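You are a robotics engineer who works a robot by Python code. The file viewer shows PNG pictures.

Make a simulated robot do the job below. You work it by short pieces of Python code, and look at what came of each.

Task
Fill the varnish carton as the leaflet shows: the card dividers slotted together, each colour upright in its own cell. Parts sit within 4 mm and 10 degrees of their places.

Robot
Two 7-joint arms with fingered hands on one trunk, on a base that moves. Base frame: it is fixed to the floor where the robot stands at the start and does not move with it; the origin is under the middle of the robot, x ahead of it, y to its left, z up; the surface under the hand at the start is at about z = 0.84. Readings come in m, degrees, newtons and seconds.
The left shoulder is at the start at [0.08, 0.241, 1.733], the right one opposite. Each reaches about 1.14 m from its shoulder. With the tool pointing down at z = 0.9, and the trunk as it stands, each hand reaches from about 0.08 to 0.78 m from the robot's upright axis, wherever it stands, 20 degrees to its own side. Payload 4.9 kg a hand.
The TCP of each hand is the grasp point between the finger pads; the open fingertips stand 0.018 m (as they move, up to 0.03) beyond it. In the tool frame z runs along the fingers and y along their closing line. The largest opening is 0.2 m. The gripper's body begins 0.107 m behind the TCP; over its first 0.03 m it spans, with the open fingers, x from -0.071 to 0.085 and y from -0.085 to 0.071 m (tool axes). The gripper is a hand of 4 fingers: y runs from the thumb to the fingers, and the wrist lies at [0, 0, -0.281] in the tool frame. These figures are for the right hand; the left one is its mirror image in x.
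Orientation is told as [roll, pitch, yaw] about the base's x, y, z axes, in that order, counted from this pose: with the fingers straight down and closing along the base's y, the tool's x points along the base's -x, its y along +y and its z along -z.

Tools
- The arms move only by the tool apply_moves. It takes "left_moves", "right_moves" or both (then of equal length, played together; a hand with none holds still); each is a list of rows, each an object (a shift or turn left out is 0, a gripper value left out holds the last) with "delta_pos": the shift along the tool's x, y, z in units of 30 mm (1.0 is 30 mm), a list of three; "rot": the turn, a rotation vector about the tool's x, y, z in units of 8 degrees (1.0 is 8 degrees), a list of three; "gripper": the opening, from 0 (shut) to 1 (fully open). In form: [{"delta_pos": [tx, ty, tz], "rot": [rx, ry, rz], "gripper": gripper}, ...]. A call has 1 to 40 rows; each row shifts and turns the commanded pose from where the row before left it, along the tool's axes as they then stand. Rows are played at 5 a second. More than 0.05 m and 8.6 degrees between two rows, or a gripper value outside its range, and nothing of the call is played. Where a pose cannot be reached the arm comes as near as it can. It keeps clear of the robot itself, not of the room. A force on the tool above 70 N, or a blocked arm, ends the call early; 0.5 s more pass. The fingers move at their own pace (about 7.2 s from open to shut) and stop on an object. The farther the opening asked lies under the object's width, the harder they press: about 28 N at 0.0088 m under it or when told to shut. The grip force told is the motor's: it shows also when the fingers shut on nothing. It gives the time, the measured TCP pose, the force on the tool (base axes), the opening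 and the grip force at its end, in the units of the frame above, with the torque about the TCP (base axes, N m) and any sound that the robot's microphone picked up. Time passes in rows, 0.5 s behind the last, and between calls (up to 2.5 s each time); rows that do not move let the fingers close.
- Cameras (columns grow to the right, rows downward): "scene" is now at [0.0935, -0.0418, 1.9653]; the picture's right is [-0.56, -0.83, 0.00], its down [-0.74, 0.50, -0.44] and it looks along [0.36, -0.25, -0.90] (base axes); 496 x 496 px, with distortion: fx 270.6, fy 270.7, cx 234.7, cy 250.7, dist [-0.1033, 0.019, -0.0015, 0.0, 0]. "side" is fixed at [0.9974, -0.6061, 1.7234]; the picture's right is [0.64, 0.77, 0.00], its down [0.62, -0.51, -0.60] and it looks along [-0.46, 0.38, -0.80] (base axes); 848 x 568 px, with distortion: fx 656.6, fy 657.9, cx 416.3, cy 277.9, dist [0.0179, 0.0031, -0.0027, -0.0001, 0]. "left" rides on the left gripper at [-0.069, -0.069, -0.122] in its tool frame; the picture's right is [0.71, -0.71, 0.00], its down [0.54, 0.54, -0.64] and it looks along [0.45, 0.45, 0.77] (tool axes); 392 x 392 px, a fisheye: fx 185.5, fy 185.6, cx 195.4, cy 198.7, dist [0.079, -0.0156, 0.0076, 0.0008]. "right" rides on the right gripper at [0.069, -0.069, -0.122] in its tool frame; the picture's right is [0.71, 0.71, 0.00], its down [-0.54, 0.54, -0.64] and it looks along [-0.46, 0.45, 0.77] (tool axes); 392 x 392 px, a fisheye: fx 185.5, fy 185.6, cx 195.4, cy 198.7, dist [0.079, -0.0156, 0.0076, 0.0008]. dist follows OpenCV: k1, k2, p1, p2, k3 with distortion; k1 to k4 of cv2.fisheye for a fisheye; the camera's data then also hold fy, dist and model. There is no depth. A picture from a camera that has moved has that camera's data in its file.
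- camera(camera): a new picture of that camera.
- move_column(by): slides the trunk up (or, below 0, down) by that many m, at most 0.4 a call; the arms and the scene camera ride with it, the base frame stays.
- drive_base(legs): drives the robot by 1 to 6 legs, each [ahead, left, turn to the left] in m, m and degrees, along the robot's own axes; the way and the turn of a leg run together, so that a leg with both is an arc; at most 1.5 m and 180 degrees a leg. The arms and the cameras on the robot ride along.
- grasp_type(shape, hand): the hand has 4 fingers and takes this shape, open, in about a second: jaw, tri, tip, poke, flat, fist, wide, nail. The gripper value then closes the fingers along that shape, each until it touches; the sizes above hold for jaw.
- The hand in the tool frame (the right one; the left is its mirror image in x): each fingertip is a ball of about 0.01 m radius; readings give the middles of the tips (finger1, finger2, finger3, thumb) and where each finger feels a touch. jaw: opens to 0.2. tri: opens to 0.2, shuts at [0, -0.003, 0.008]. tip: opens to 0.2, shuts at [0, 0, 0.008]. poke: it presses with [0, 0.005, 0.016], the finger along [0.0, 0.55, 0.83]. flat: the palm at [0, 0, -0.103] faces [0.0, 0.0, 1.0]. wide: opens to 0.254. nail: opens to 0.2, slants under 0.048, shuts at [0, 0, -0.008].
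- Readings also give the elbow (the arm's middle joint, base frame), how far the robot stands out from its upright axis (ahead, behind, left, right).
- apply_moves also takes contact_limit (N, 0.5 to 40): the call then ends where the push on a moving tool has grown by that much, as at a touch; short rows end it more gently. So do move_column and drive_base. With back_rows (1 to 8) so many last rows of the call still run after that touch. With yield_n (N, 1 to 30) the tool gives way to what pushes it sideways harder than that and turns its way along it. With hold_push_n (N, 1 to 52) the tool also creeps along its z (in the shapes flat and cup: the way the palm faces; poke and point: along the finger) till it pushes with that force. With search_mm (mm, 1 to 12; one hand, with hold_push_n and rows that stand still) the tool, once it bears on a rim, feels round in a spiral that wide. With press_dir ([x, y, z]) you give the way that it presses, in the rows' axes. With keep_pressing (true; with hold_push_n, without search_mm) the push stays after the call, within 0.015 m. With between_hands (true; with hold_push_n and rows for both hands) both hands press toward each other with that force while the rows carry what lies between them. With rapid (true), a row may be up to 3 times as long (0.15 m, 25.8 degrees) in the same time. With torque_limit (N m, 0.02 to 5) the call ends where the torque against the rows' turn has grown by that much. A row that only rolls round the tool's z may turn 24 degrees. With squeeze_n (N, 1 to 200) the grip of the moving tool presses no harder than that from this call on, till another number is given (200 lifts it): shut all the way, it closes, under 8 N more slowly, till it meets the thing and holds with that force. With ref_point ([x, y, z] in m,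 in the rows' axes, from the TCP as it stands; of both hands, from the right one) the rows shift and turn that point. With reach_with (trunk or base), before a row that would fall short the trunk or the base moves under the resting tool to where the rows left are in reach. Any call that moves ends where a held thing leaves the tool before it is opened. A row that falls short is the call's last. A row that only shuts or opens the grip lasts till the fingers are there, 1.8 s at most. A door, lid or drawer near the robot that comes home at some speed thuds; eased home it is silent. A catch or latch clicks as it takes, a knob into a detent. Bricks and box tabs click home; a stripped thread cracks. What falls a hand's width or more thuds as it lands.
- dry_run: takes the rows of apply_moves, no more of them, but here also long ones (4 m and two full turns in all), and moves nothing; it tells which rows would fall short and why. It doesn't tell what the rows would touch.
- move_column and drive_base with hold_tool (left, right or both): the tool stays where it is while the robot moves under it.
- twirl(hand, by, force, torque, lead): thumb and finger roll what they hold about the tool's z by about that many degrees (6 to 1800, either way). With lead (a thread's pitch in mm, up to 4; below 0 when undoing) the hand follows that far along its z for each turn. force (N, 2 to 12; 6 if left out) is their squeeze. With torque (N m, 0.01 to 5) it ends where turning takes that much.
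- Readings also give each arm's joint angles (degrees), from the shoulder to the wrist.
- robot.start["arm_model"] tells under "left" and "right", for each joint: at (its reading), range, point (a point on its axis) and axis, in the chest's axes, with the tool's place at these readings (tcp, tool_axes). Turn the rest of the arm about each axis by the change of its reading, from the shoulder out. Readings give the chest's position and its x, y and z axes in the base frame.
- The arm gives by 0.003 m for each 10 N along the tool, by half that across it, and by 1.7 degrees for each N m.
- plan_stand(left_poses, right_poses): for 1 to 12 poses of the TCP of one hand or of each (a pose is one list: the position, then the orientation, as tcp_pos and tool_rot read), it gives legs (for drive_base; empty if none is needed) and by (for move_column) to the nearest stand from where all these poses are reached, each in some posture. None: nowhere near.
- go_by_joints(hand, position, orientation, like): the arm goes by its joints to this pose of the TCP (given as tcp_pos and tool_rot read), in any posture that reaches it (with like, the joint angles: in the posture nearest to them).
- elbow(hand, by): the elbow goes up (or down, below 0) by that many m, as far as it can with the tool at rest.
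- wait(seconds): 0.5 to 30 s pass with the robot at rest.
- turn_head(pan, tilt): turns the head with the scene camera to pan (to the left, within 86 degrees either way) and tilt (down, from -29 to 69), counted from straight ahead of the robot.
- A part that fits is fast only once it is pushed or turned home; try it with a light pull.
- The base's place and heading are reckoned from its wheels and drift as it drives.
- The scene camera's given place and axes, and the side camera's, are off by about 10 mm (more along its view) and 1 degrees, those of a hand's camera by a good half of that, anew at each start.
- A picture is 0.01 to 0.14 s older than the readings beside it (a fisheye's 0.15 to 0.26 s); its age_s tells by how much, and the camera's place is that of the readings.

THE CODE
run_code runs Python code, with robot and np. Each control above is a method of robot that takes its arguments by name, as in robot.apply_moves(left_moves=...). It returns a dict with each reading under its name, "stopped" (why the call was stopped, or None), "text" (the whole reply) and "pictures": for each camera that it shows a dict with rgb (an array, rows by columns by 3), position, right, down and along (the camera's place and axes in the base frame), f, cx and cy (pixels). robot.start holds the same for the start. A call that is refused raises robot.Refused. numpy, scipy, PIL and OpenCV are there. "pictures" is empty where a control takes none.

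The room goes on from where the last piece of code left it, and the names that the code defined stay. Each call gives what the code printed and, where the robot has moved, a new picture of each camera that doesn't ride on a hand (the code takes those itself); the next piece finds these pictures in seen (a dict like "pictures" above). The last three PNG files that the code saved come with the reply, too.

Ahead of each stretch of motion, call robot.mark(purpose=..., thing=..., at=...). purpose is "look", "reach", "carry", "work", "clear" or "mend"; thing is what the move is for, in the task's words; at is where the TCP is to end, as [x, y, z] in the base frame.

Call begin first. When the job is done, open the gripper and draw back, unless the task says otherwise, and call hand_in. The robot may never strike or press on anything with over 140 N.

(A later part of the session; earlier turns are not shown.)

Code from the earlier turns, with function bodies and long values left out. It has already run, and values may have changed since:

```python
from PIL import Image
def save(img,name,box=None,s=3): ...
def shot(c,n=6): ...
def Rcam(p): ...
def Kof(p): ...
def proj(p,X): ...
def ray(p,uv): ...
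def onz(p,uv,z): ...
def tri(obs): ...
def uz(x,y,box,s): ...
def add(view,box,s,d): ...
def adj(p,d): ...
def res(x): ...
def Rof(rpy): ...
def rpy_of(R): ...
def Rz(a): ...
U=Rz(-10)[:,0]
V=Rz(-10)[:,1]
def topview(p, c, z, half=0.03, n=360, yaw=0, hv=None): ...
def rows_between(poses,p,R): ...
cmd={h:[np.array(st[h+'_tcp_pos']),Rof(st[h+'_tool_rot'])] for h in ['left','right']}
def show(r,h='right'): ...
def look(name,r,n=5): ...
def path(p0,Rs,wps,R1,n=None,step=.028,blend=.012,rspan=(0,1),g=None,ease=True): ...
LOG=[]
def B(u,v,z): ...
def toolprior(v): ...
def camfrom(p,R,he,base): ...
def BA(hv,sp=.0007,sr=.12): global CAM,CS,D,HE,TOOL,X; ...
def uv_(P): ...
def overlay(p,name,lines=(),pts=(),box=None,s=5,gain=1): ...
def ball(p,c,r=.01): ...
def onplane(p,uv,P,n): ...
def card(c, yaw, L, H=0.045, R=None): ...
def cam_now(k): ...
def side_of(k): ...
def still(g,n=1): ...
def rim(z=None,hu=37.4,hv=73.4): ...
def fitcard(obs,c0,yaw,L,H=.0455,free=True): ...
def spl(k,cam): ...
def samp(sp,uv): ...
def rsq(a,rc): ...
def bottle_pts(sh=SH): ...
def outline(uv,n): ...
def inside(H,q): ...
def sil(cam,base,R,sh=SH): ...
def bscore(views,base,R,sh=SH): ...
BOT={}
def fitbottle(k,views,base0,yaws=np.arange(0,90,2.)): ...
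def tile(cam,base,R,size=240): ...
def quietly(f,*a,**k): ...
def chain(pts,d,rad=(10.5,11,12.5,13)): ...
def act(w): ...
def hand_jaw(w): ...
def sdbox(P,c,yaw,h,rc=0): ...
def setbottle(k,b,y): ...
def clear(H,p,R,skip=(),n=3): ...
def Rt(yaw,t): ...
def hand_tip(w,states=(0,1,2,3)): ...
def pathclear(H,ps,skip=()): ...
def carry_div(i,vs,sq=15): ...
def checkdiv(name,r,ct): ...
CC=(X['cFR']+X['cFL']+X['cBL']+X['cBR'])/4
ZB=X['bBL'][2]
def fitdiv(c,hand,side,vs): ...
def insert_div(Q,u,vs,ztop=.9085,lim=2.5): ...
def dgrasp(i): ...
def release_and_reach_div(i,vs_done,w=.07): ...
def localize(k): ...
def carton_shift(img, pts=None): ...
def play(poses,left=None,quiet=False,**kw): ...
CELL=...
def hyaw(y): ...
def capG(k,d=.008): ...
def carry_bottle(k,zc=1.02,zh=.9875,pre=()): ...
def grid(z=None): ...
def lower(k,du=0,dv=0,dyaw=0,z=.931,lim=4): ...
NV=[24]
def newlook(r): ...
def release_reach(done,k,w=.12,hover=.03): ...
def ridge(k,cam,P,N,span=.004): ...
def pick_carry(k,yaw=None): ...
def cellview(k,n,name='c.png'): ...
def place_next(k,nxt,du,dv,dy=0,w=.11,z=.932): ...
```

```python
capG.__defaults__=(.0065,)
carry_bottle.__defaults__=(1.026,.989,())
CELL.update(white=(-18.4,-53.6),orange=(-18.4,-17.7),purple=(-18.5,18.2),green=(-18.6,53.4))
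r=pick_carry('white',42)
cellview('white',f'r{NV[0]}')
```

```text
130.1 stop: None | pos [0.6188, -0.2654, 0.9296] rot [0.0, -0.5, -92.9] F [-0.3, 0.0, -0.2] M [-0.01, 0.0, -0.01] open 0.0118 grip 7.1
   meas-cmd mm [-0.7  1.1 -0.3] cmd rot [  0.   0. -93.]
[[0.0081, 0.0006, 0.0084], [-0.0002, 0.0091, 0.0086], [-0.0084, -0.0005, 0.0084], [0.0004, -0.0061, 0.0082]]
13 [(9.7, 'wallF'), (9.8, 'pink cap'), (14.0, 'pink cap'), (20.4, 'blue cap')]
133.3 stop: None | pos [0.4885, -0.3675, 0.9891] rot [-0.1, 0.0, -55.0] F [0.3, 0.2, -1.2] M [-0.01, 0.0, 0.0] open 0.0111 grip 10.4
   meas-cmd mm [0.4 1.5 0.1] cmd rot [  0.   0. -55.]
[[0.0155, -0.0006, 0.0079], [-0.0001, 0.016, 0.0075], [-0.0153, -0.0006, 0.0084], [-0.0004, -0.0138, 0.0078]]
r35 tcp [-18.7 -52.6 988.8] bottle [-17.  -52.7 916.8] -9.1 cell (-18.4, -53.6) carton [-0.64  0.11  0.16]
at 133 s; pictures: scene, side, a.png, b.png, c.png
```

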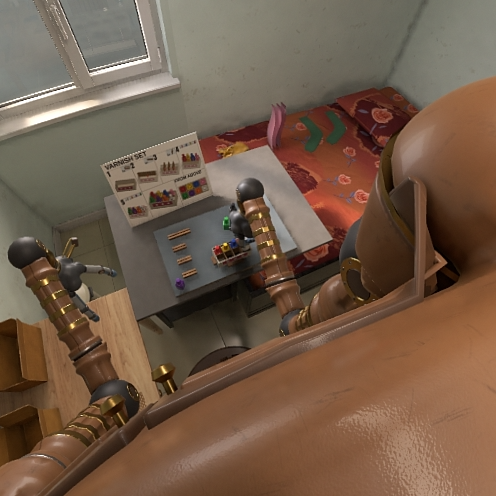

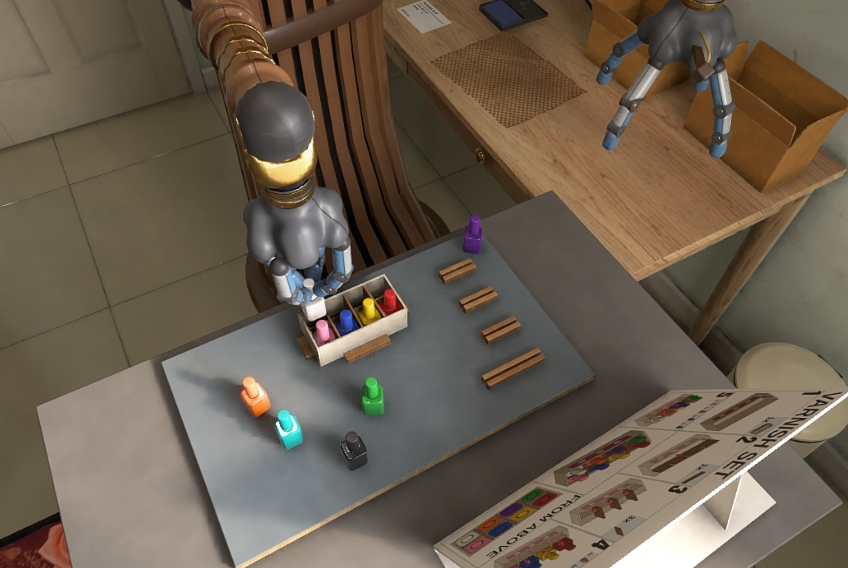

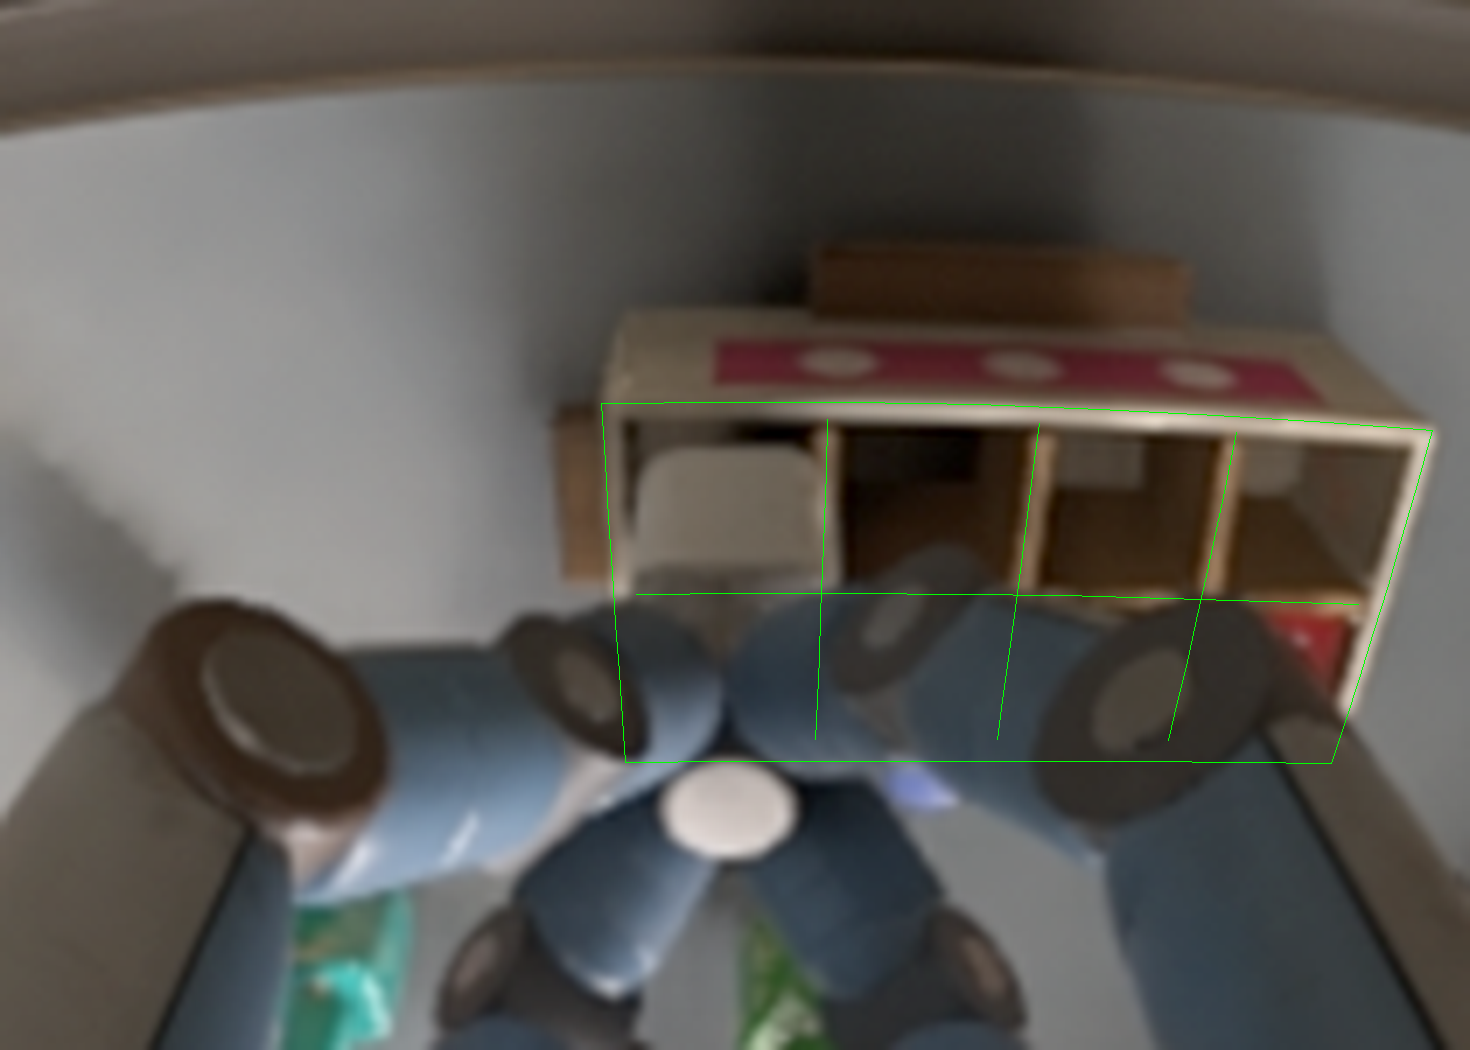

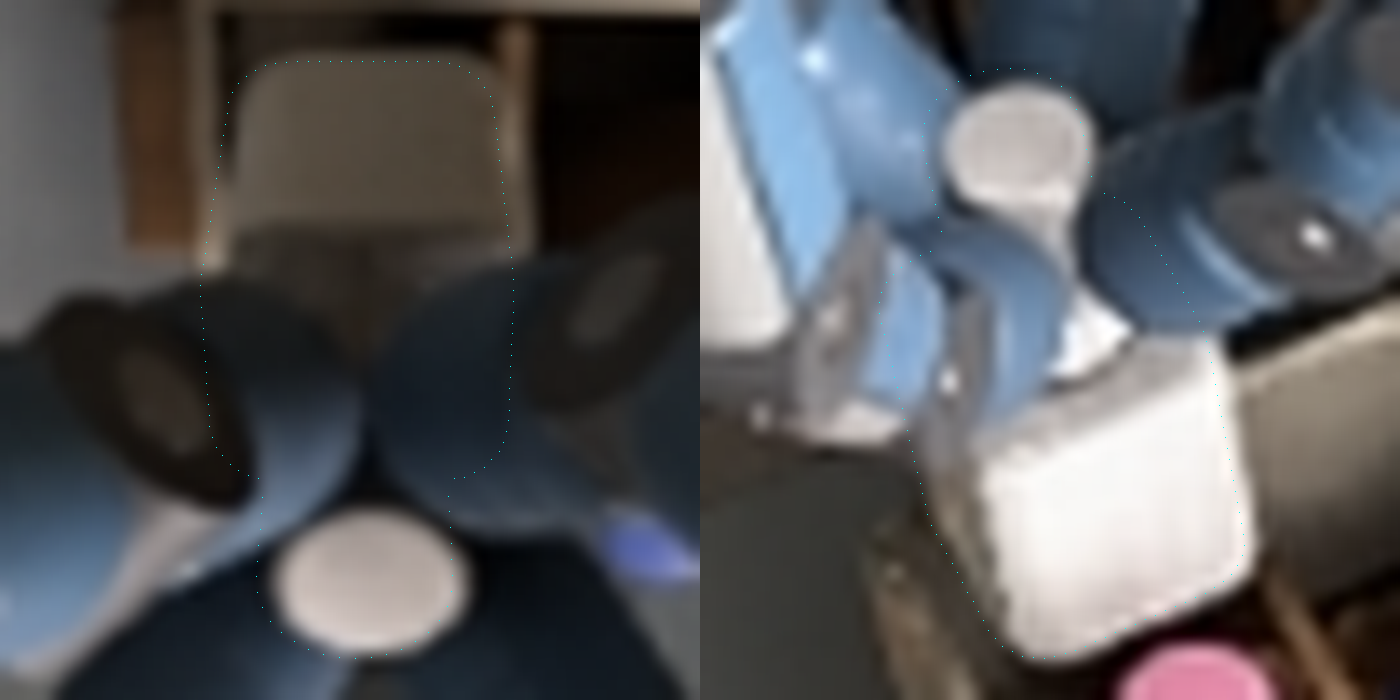

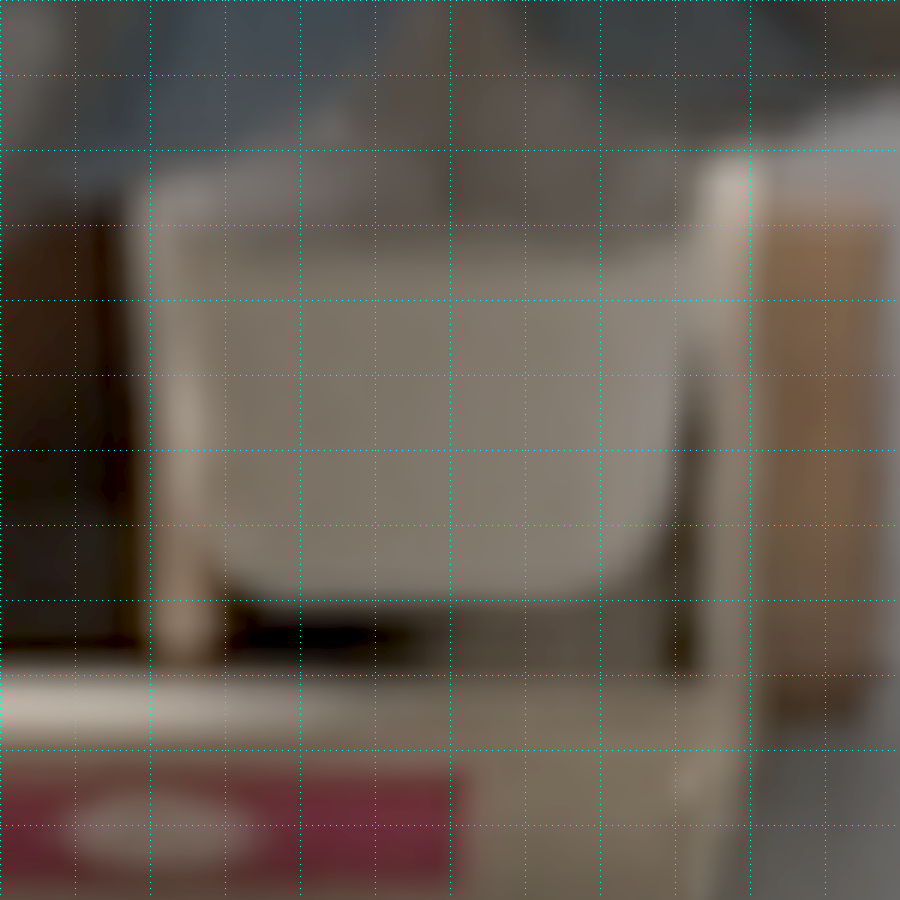

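```python
BOT['orange']=(BOT['orange'][0],3.5)
r=place_next('white','orange',0,-.6,0,w=.1,z=.9338)
```

```text
136.5 stop: None | pos [0.4864, -0.3684, 0.9345] rot [-0.1, 0.0, -55.0] F [0.3, 0.2, -1.1] M [-0.01, -0.01, -0.01] open 0.011 grip 7.4
   meas-cmd mm [-1.6  1.2  0.7] cmd rot [  0.   0. -55.]
[[0.0164, 0.0006, 0.0075], [-0.0001, 0.016, 0.0075], [-0.0153, -0.0006, 0.0084], [0.0, -0.0149, 0.0075]]
tcp [-19.7 -53.5 933.7] cmd [-18.4 -54.2 933.8]
release clearance [(2.7, 'blue cap'), (6.5, 'pink cap'), (10.0, 'wallF')]
0.0192 [[0.0197, -0.0003, 0.0087], [0.0003, 0.0193, 0.0077], [-0.0206, -0.0003, 0.0076], [0.0006, -0.0188, 0.0081]] None
11 [(15.5, 'white cap'), (18.5, 'orange cap'), (18.5, 'orange cap')]
140.4 stop: None | pos [0.5344, -0.5058, 0.9607] rot [0.0, -0.2, -41.5] F [-0.5, -0.5, 0.3] M [0.02, 0.01, -0.03] open 0.0301 grip 0.0
   meas-cmd mm [-2.2 -1.8  0.8] cmd rot [  0.    0.  -41.5]
[[0.025, -0.0004, 0.0073], [0.0001, 0.0255, 0.0078], [-0.0251, -0.0004, 0.0082], [-0.0009, -0.0251, 0.0079]]
tcp [  51.2 -180.4  961.2]
r37 orange [  52.5 -178.2  855.6] 84.51309679097186 [-0.41 -0.09  0.17] carton [-0.73  0.11  0.12]
at 140 s; pictures: scene, side, a.png, b.png
```

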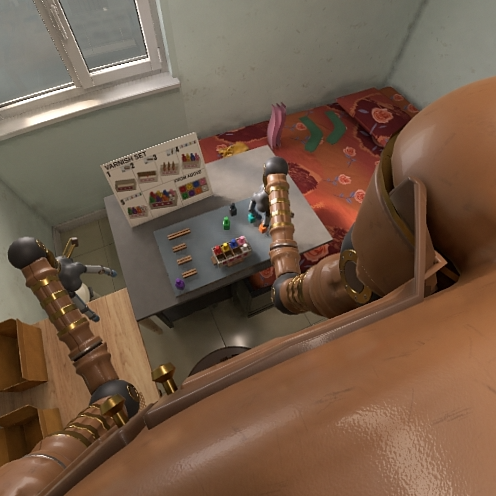

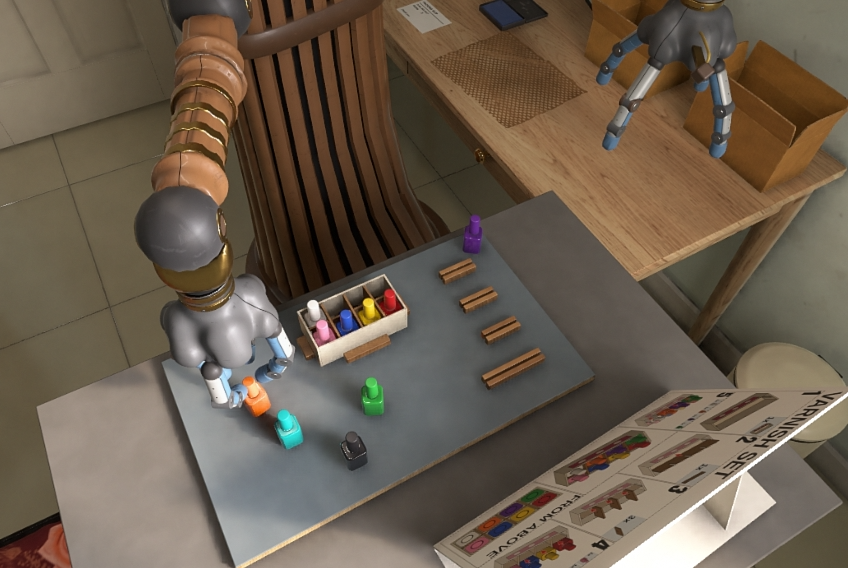

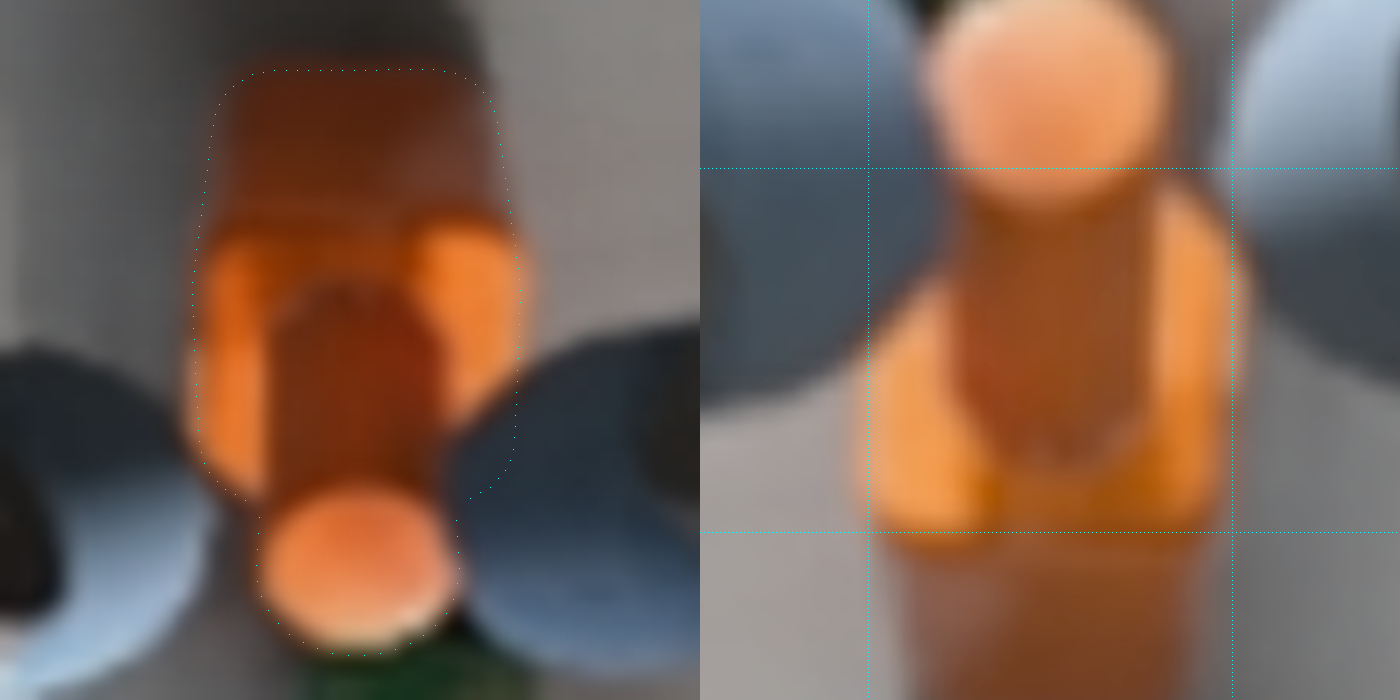

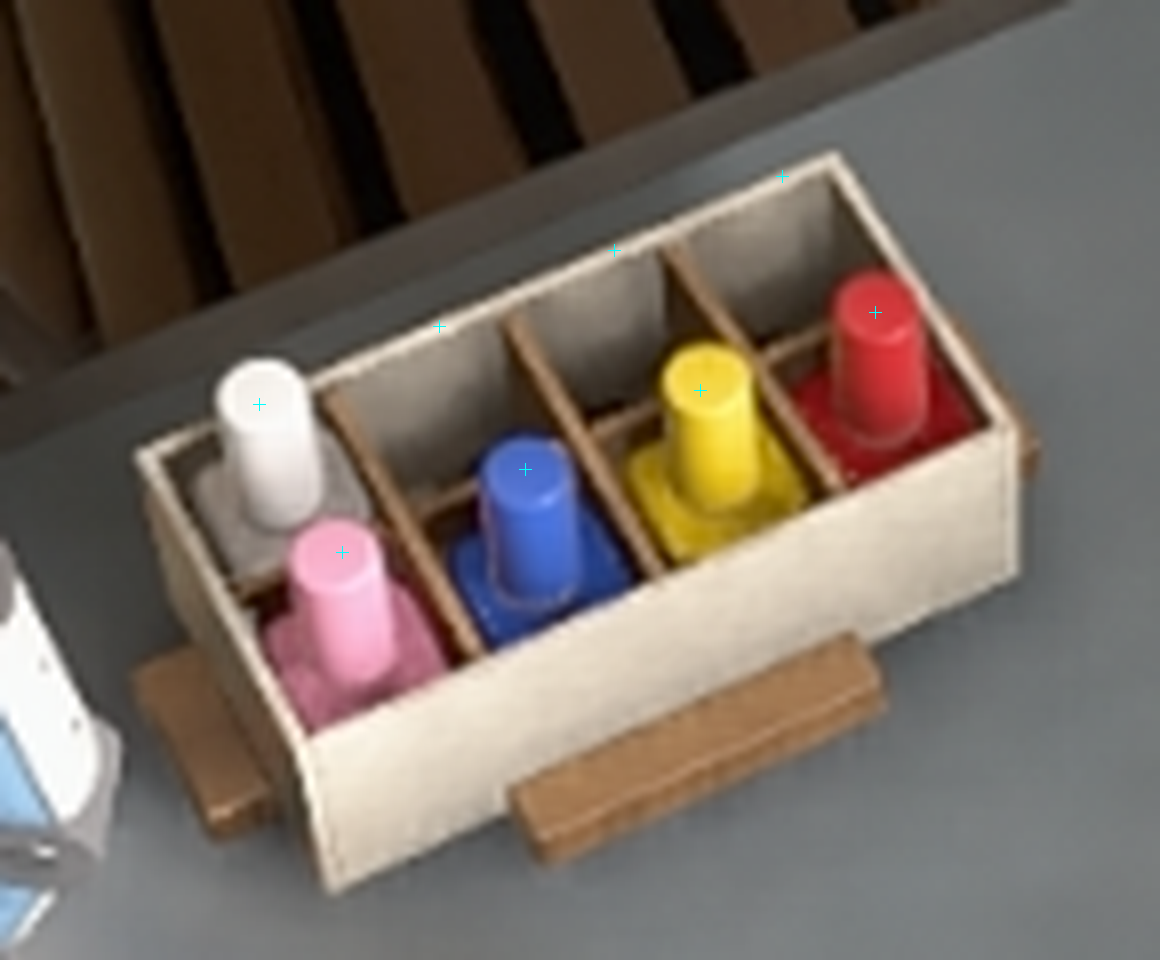

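```python
def tvs(k,names,yaw):
    T=[]
    for n in names:
        tv=topview(CAM[n] if n in CAM else side_of(n[:-1]),BOT[k][0],ZB+.040,.025,450,yaw); tv=np.clip(255*(tv/255.)**.85,0,255).astype(np.uint8)
        for a in (92,358): tv[a,::4]=tv[::4,a]=(0,255,255)
        T.append(tv)
    Image.fromarray(np.vstack([np.hstack(T[:3]),np.hstack(T[3:6])])).save('a.png')
tvs('orange',['side','r0','r1','r2','r15','r37'],1)
```

```text
at 140 s; pictures: a.png
```

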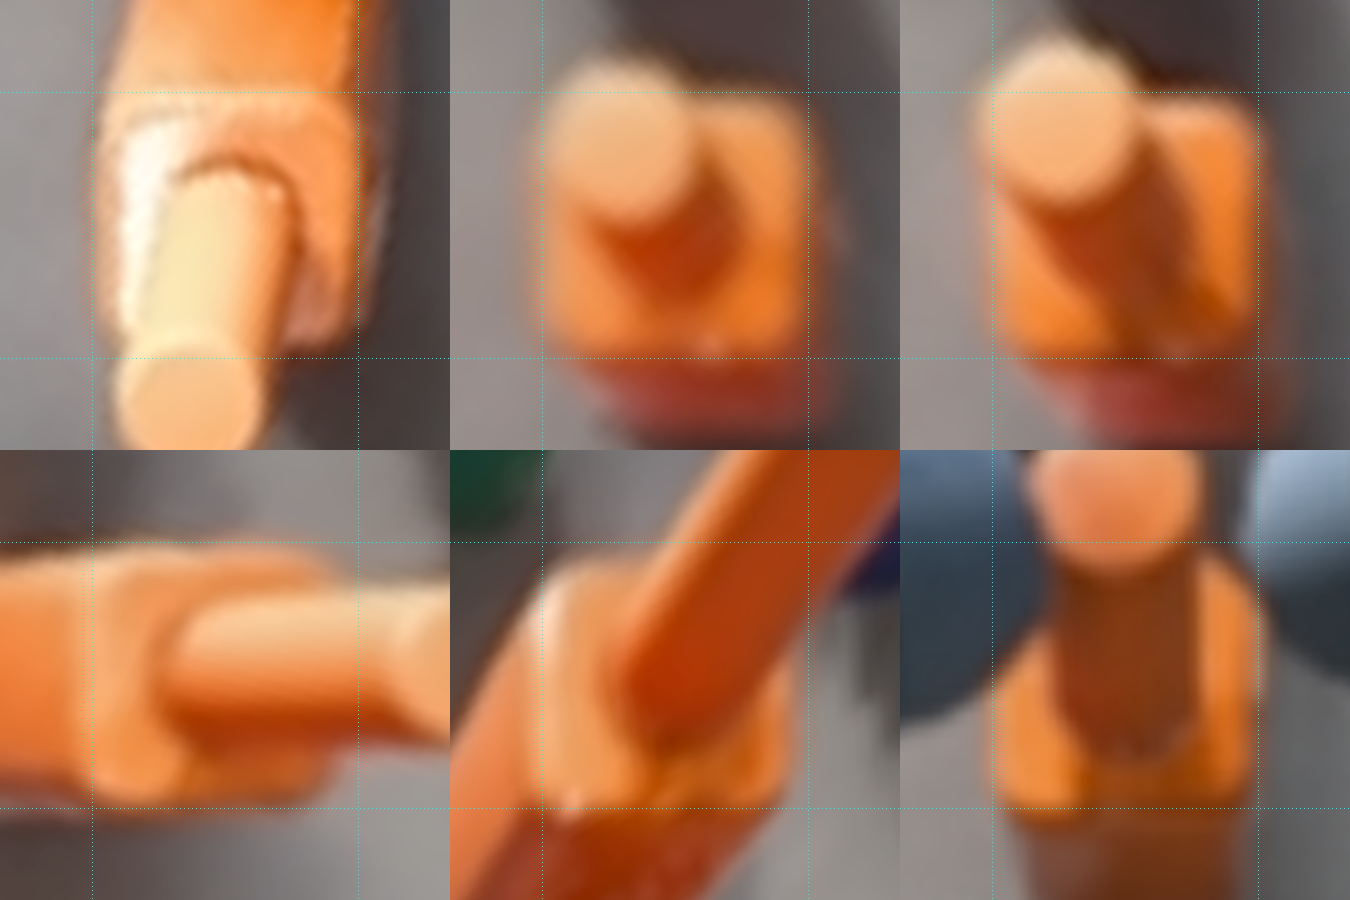

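```python
BOT['orange']=(BOT['orange'][0]+U*.0007+V*.0006,2)
r=pick_carry('orange')
cellview('orange',f'r{NV[0]}')
```

```text
142.9 stop: None | pos [0.5371, -0.5022, 0.9294] rot [0.0, -0.2, -42.7] F [0.4, 0.0, 0.4] M [-0.01, -0.01, 0.0] open 0.0107 grip 10.0
   meas-cmd mm [-0.   1.  -0.5] cmd rot [  0.   0. -43.]
[[0.0082, 0.0004, 0.0096], [0.0001, 0.0081, 0.0078], [-0.008, 0.0, 0.0081], [-0.0006, -0.008, 0.0083]]
13 [(9.3, 'white cap'), (9.3, 'white cap'), (13.8, 'white cap'), (20.3, 'white cap')]
146.0 stop: None | pos [0.4933, -0.3345, 0.9897] rot [0.1, 0.0, -55.1] F [0.2, -0.6, -0.4] M [0.03, 0.01, -0.01] open 0.0107 grip 9.7
   meas-cmd mm [-1.  -0.8  0.7] cmd rot [  0.   0. -55.]
[[0.0148, 0.0001, 0.0081], [-0.0001, 0.015, 0.0086], [-0.0151, -0.0005, 0.0081], [0.0003, -0.0153, 0.0083]]
r38 tcp [-18.9 -19.2 989.4] bottle [-17.6 -19.6 917.4] -9.8 cell (-18.4, -17.7) carton [-0.67  0.1   0.11]
at 146 s; pictures: scene, side, a.png, b.png, c.png
```

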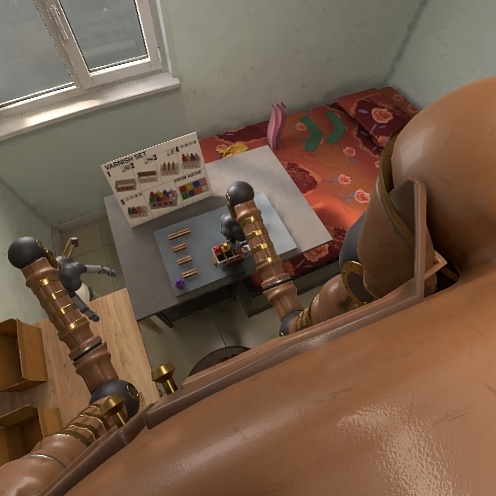

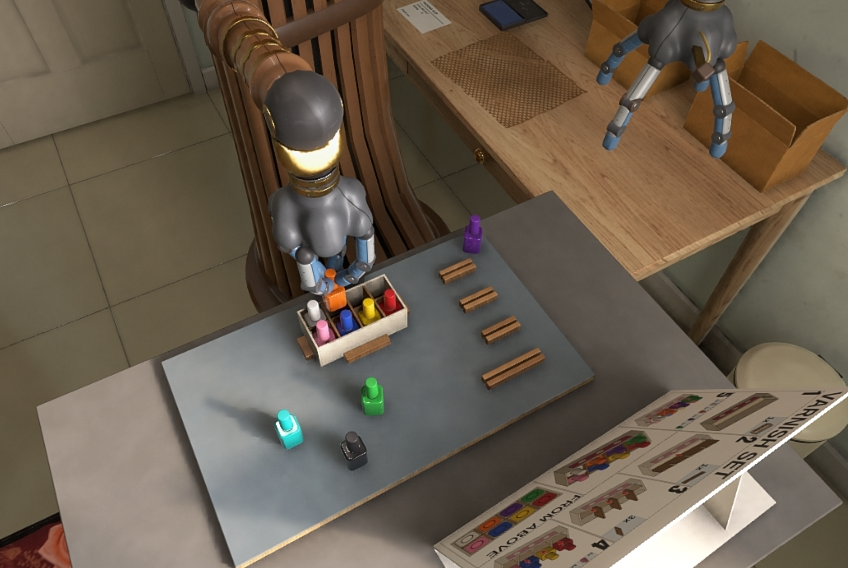

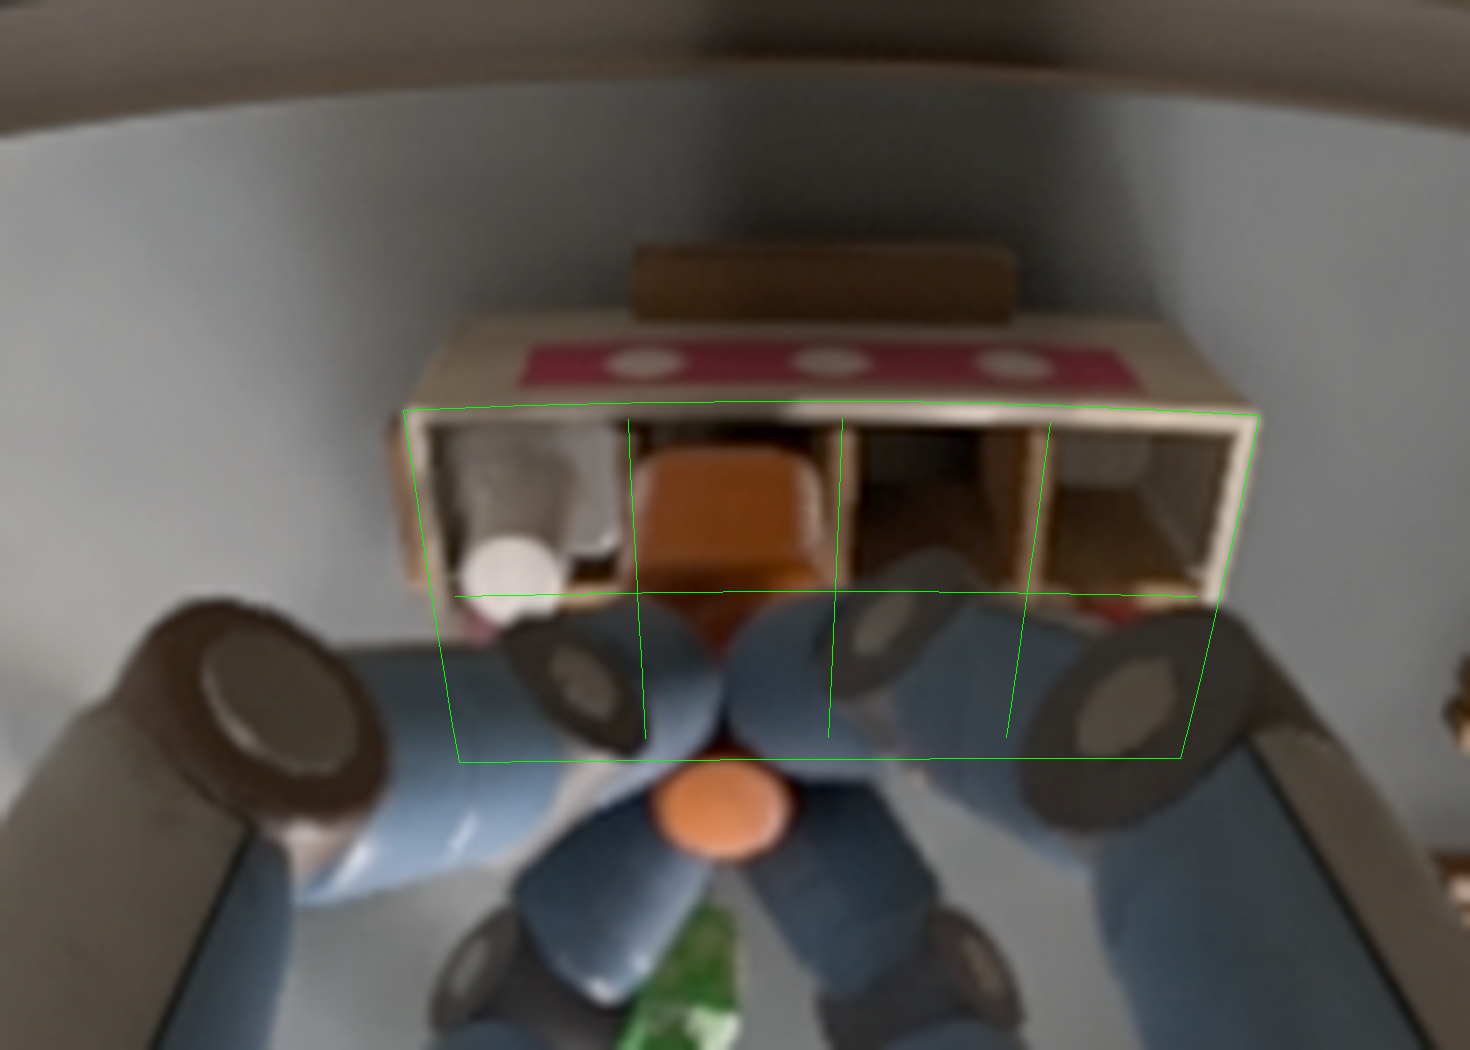

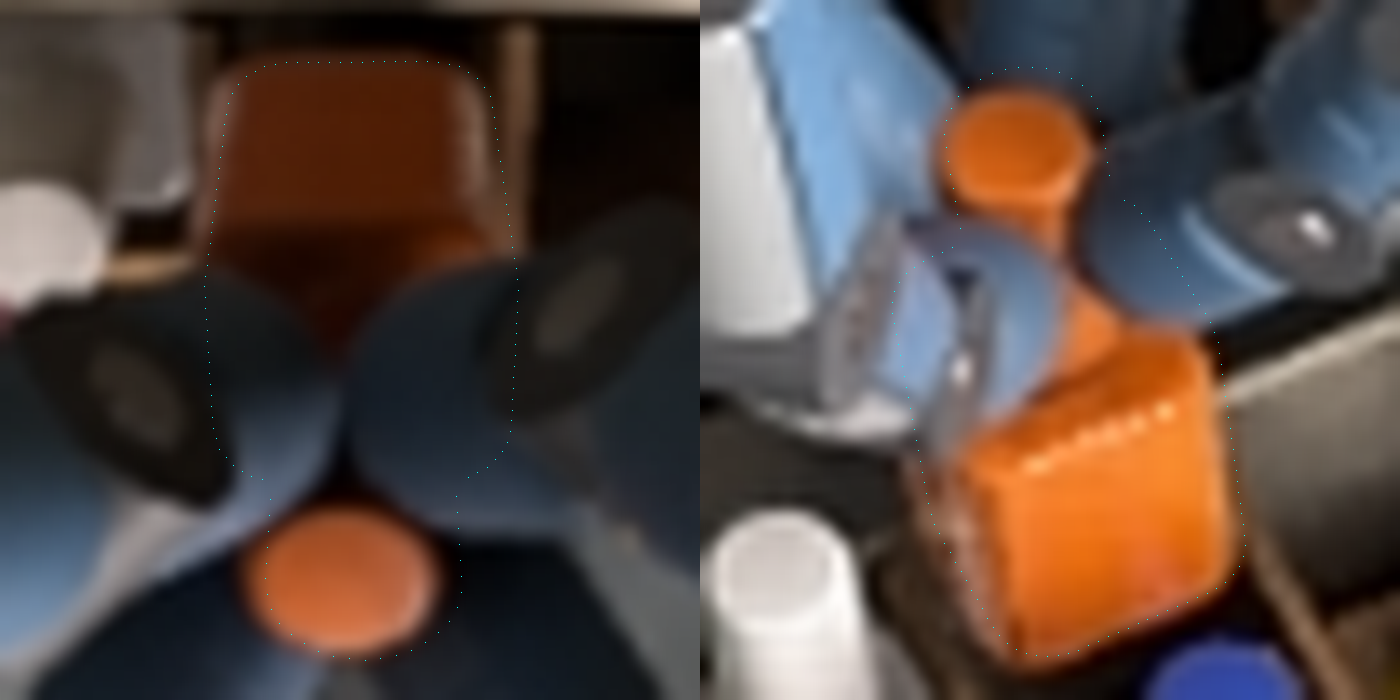

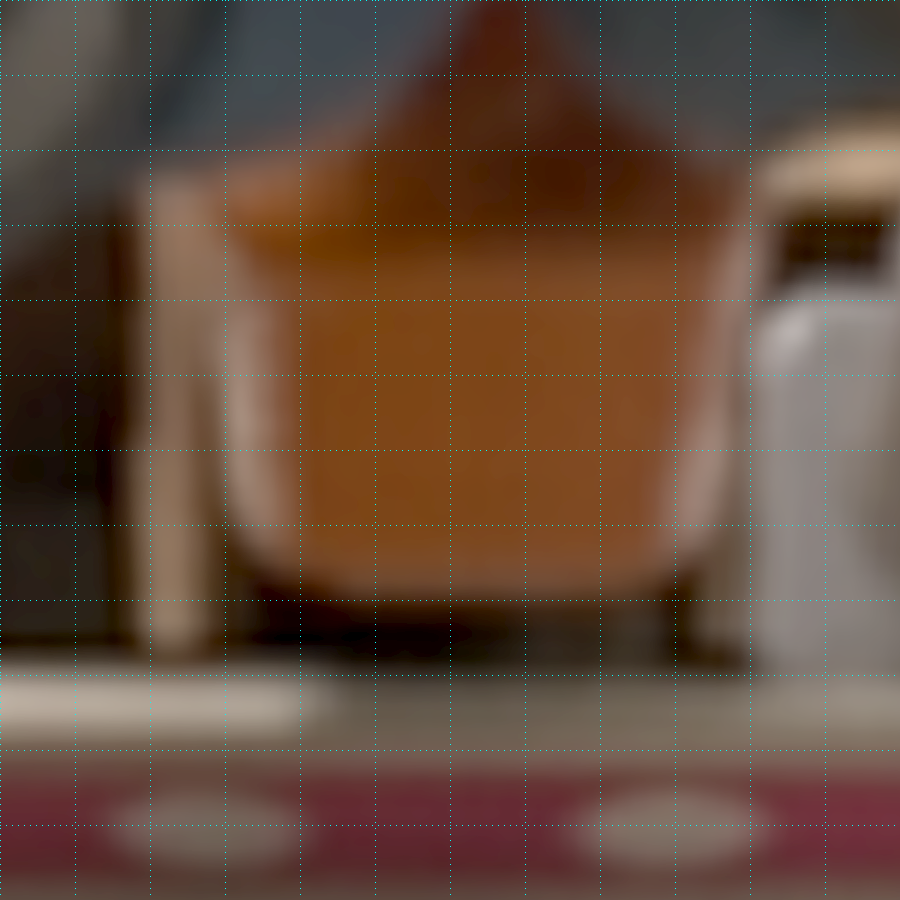

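```python
n=f'r{NV[0]}'; b,y,x=fitbottle('purple',[(n+'s',side_of(n))],BOT['purple'][0]); print(uv_(b),y,uv_(BOT['purple'][0]))
BOT['purple']=((b+BOT['purple'][0])/2,41.5); setbottle('purple',*BOT['purple'])
r=place_next('orange','purple',0,.9,0,w=.1,z=.9338)
```

```text
[-50.6 246.1 855.6] 43.90761890240504 [-49.2 244.9 855.6]
149.1 stop: None | pos [0.493, -0.3337, 0.9348] rot [0.1, 0.0, -55.1] F [-0.4, -0.6, -0.4] M [0.03, -0.04, -0.03] open 0.0113 grip 9.9
   meas-cmd mm [-1.5 -0.9  1. ] cmd rot [  0.   0. -55.]
[[0.0148, 0.0001, 0.0081], [-0.0001, 0.015, 0.0086], [-0.0151, -0.0005, 0.0081], [0.0003, -0.0153, 0.0083]]
tcp [-19.4 -17.9 934. ] cmd [-18.4 -16.8 933.8]
release clearance [(1.5, 'yellow cap'), (2.8, 'pink cap'), (6.4, 'blue cap')]
0.0204 [[0.02, 0.0, 0.0078], [0.0001, 0.0188, 0.0079], [-0.0194, -0.0001, 0.0074], [-0.0009, -0.0187, 0.0081]] None
16 [(12.9, 'yellow cap'), (18.5, 'purple cap'), (18.5, 'purple cap')]
153.8 stop: None | pos [0.5079, -0.0675, 0.9583] rot [0.1, -0.5, -93.5] F [0.1, 0.0, -0.1] M [-0.01, -0.01, 0.01] open 0.0298 grip 0.1
   meas-cmd mm [-1.1  1.5 -1.6] cmd rot [  0.    0.  -93.5]
[[0.0245, -0.0005, 0.008], [-0.0005, 0.0244, 0.0081], [-0.025, 0.0005, 0.0083], [0.0009, -0.0248, 0.0082]]
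tcp [-51.1 245.5 958.5]
r40 purple [-50.3 245.6 855.6] 42.9679330019756 [-0.38  0.22 -0.34] carton [-0.71  0.1   0.14]
at 154 s; pictures: scene, side, a.png, b.png
```

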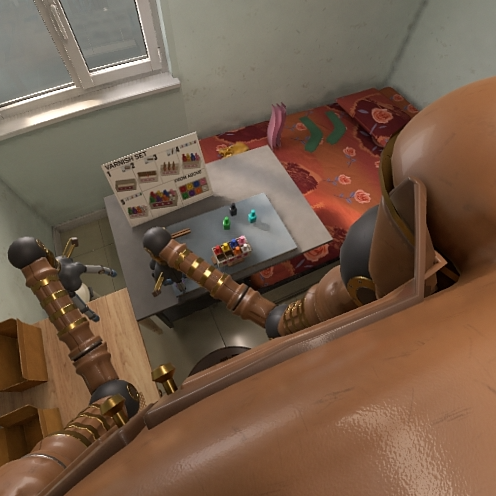

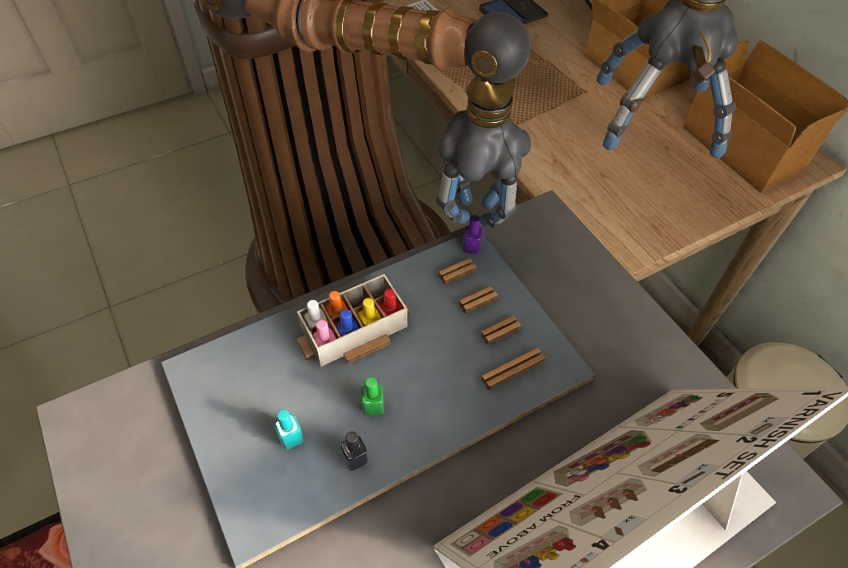

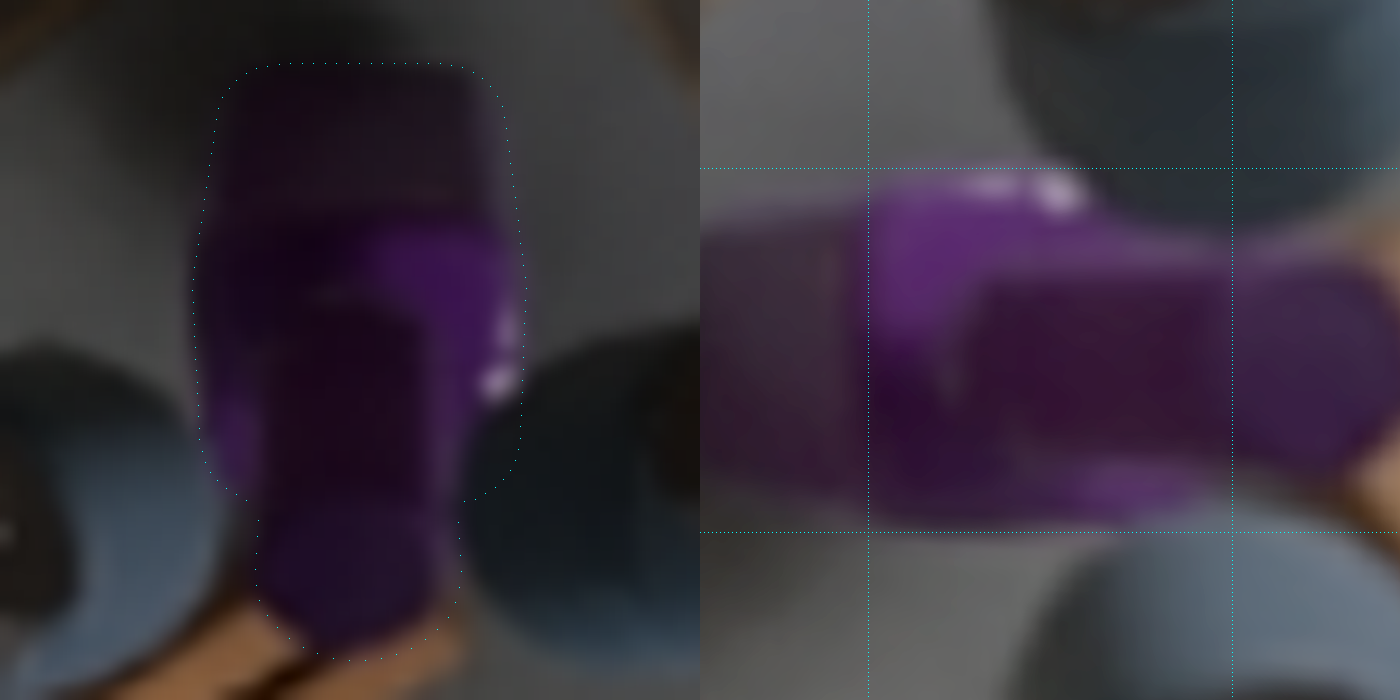

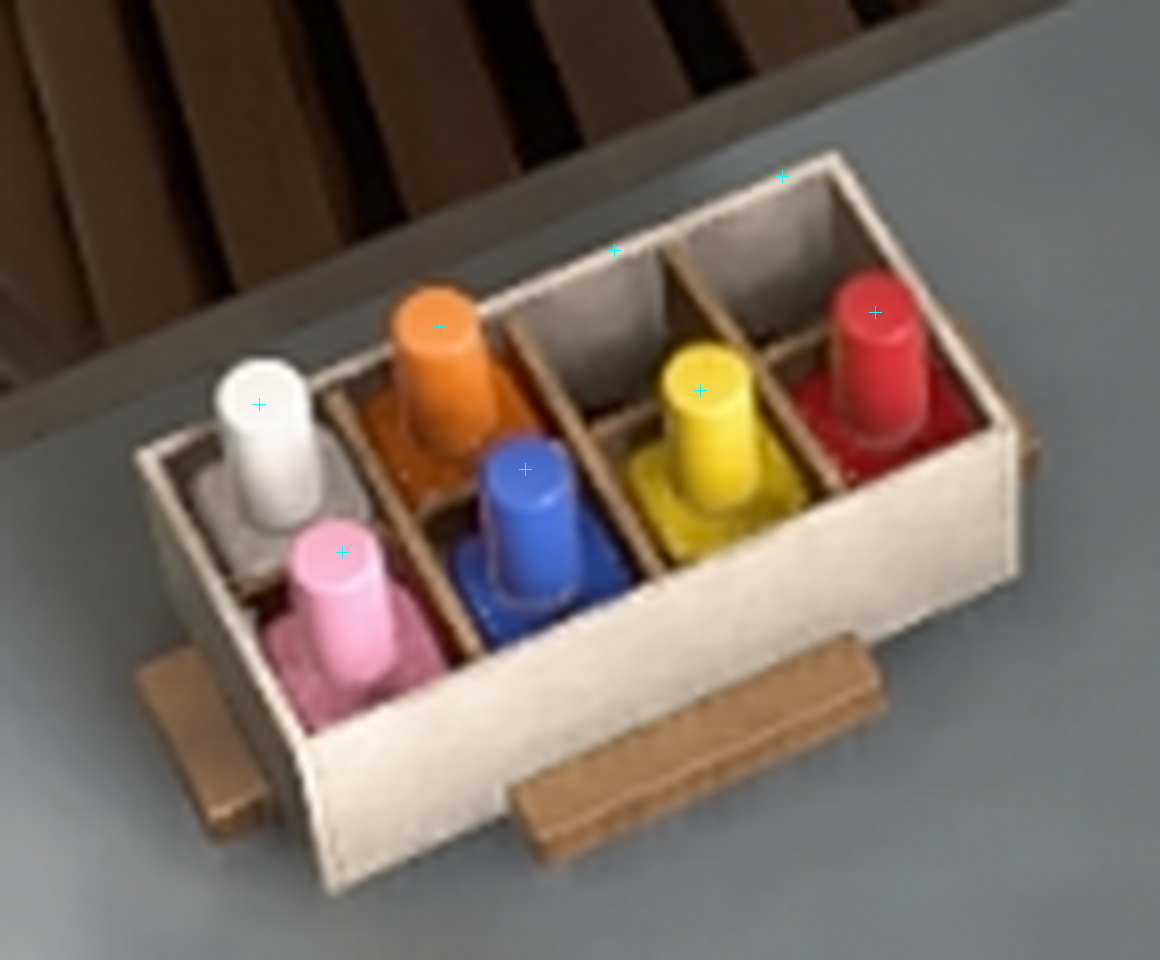

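```python
CELL['purple']=(-18.2,18.2)
r=pick_carry('purple',42)
cellview('purple',f'r{NV[0]}')
```

```text
156.5 stop: None | pos [0.5058, -0.0695, 0.9286] rot [0.1, -0.5, -92.9] F [0.2, -0.2, -0.7] M [0.0, 0.03, 0.04] open 0.0086 grip 7.1
   meas-cmd mm [-2.8 -0.8 -1.3] cmd rot [  0.   0. -93.]
[[0.008, -0.0006, 0.0091], [0.0005, 0.0093, 0.009], [-0.0076, 0.0006, 0.0071], [-0.0001, -0.0064, 0.0087]]
Traceback (most recent call last):
  File "code62", line 3, in <module>
    r=pick_carry('purple',42)
  File "code50", line 13, in pick_carry
    assert t and all(a is not None for a in t) and r['right_opening']>.009
           ^^^^^^^^^^^^^^^^^^^^^^^^^^^^^^^^^^^^^^^^^^^^^^^^^^^^^^^^^^^^^^^
AssertionError
at 157 s; pictures: scene, side
```

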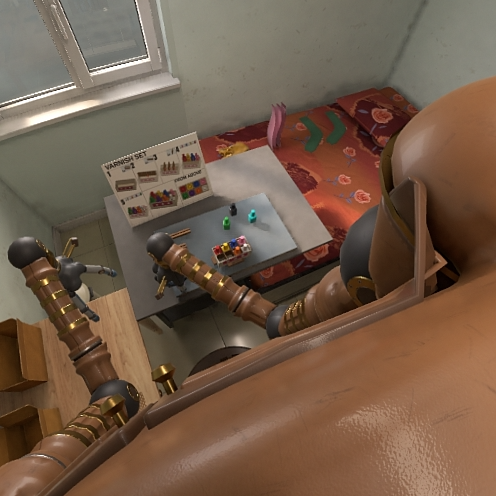

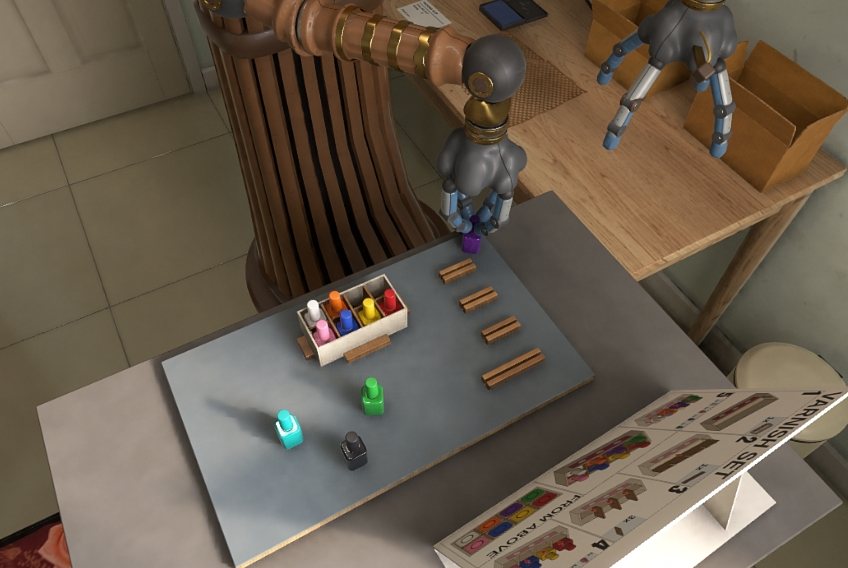

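```python
r=LOG[-1]; print(r['right_fingertips'])
n=newlook(r); c=CAM[n]; p,R=TOOL[n]; bb=np.r_[p[:2],ZB]
Image.fromarray(np.hstack([tile(c,bb,Rz(42),700),tile(side_of(n),bb,Rz(42),700)])).point(lambda a:255*(a/255)**.65).save('a.png')
```

```text
[[0.0146, 0.0003, 0.0073], [0.0008, 0.0169, 0.0087], [-0.0159, -0.0001, 0.0081], [0.0001, -0.0144, 0.0088]]
at 157 s; pictures: a.png
```

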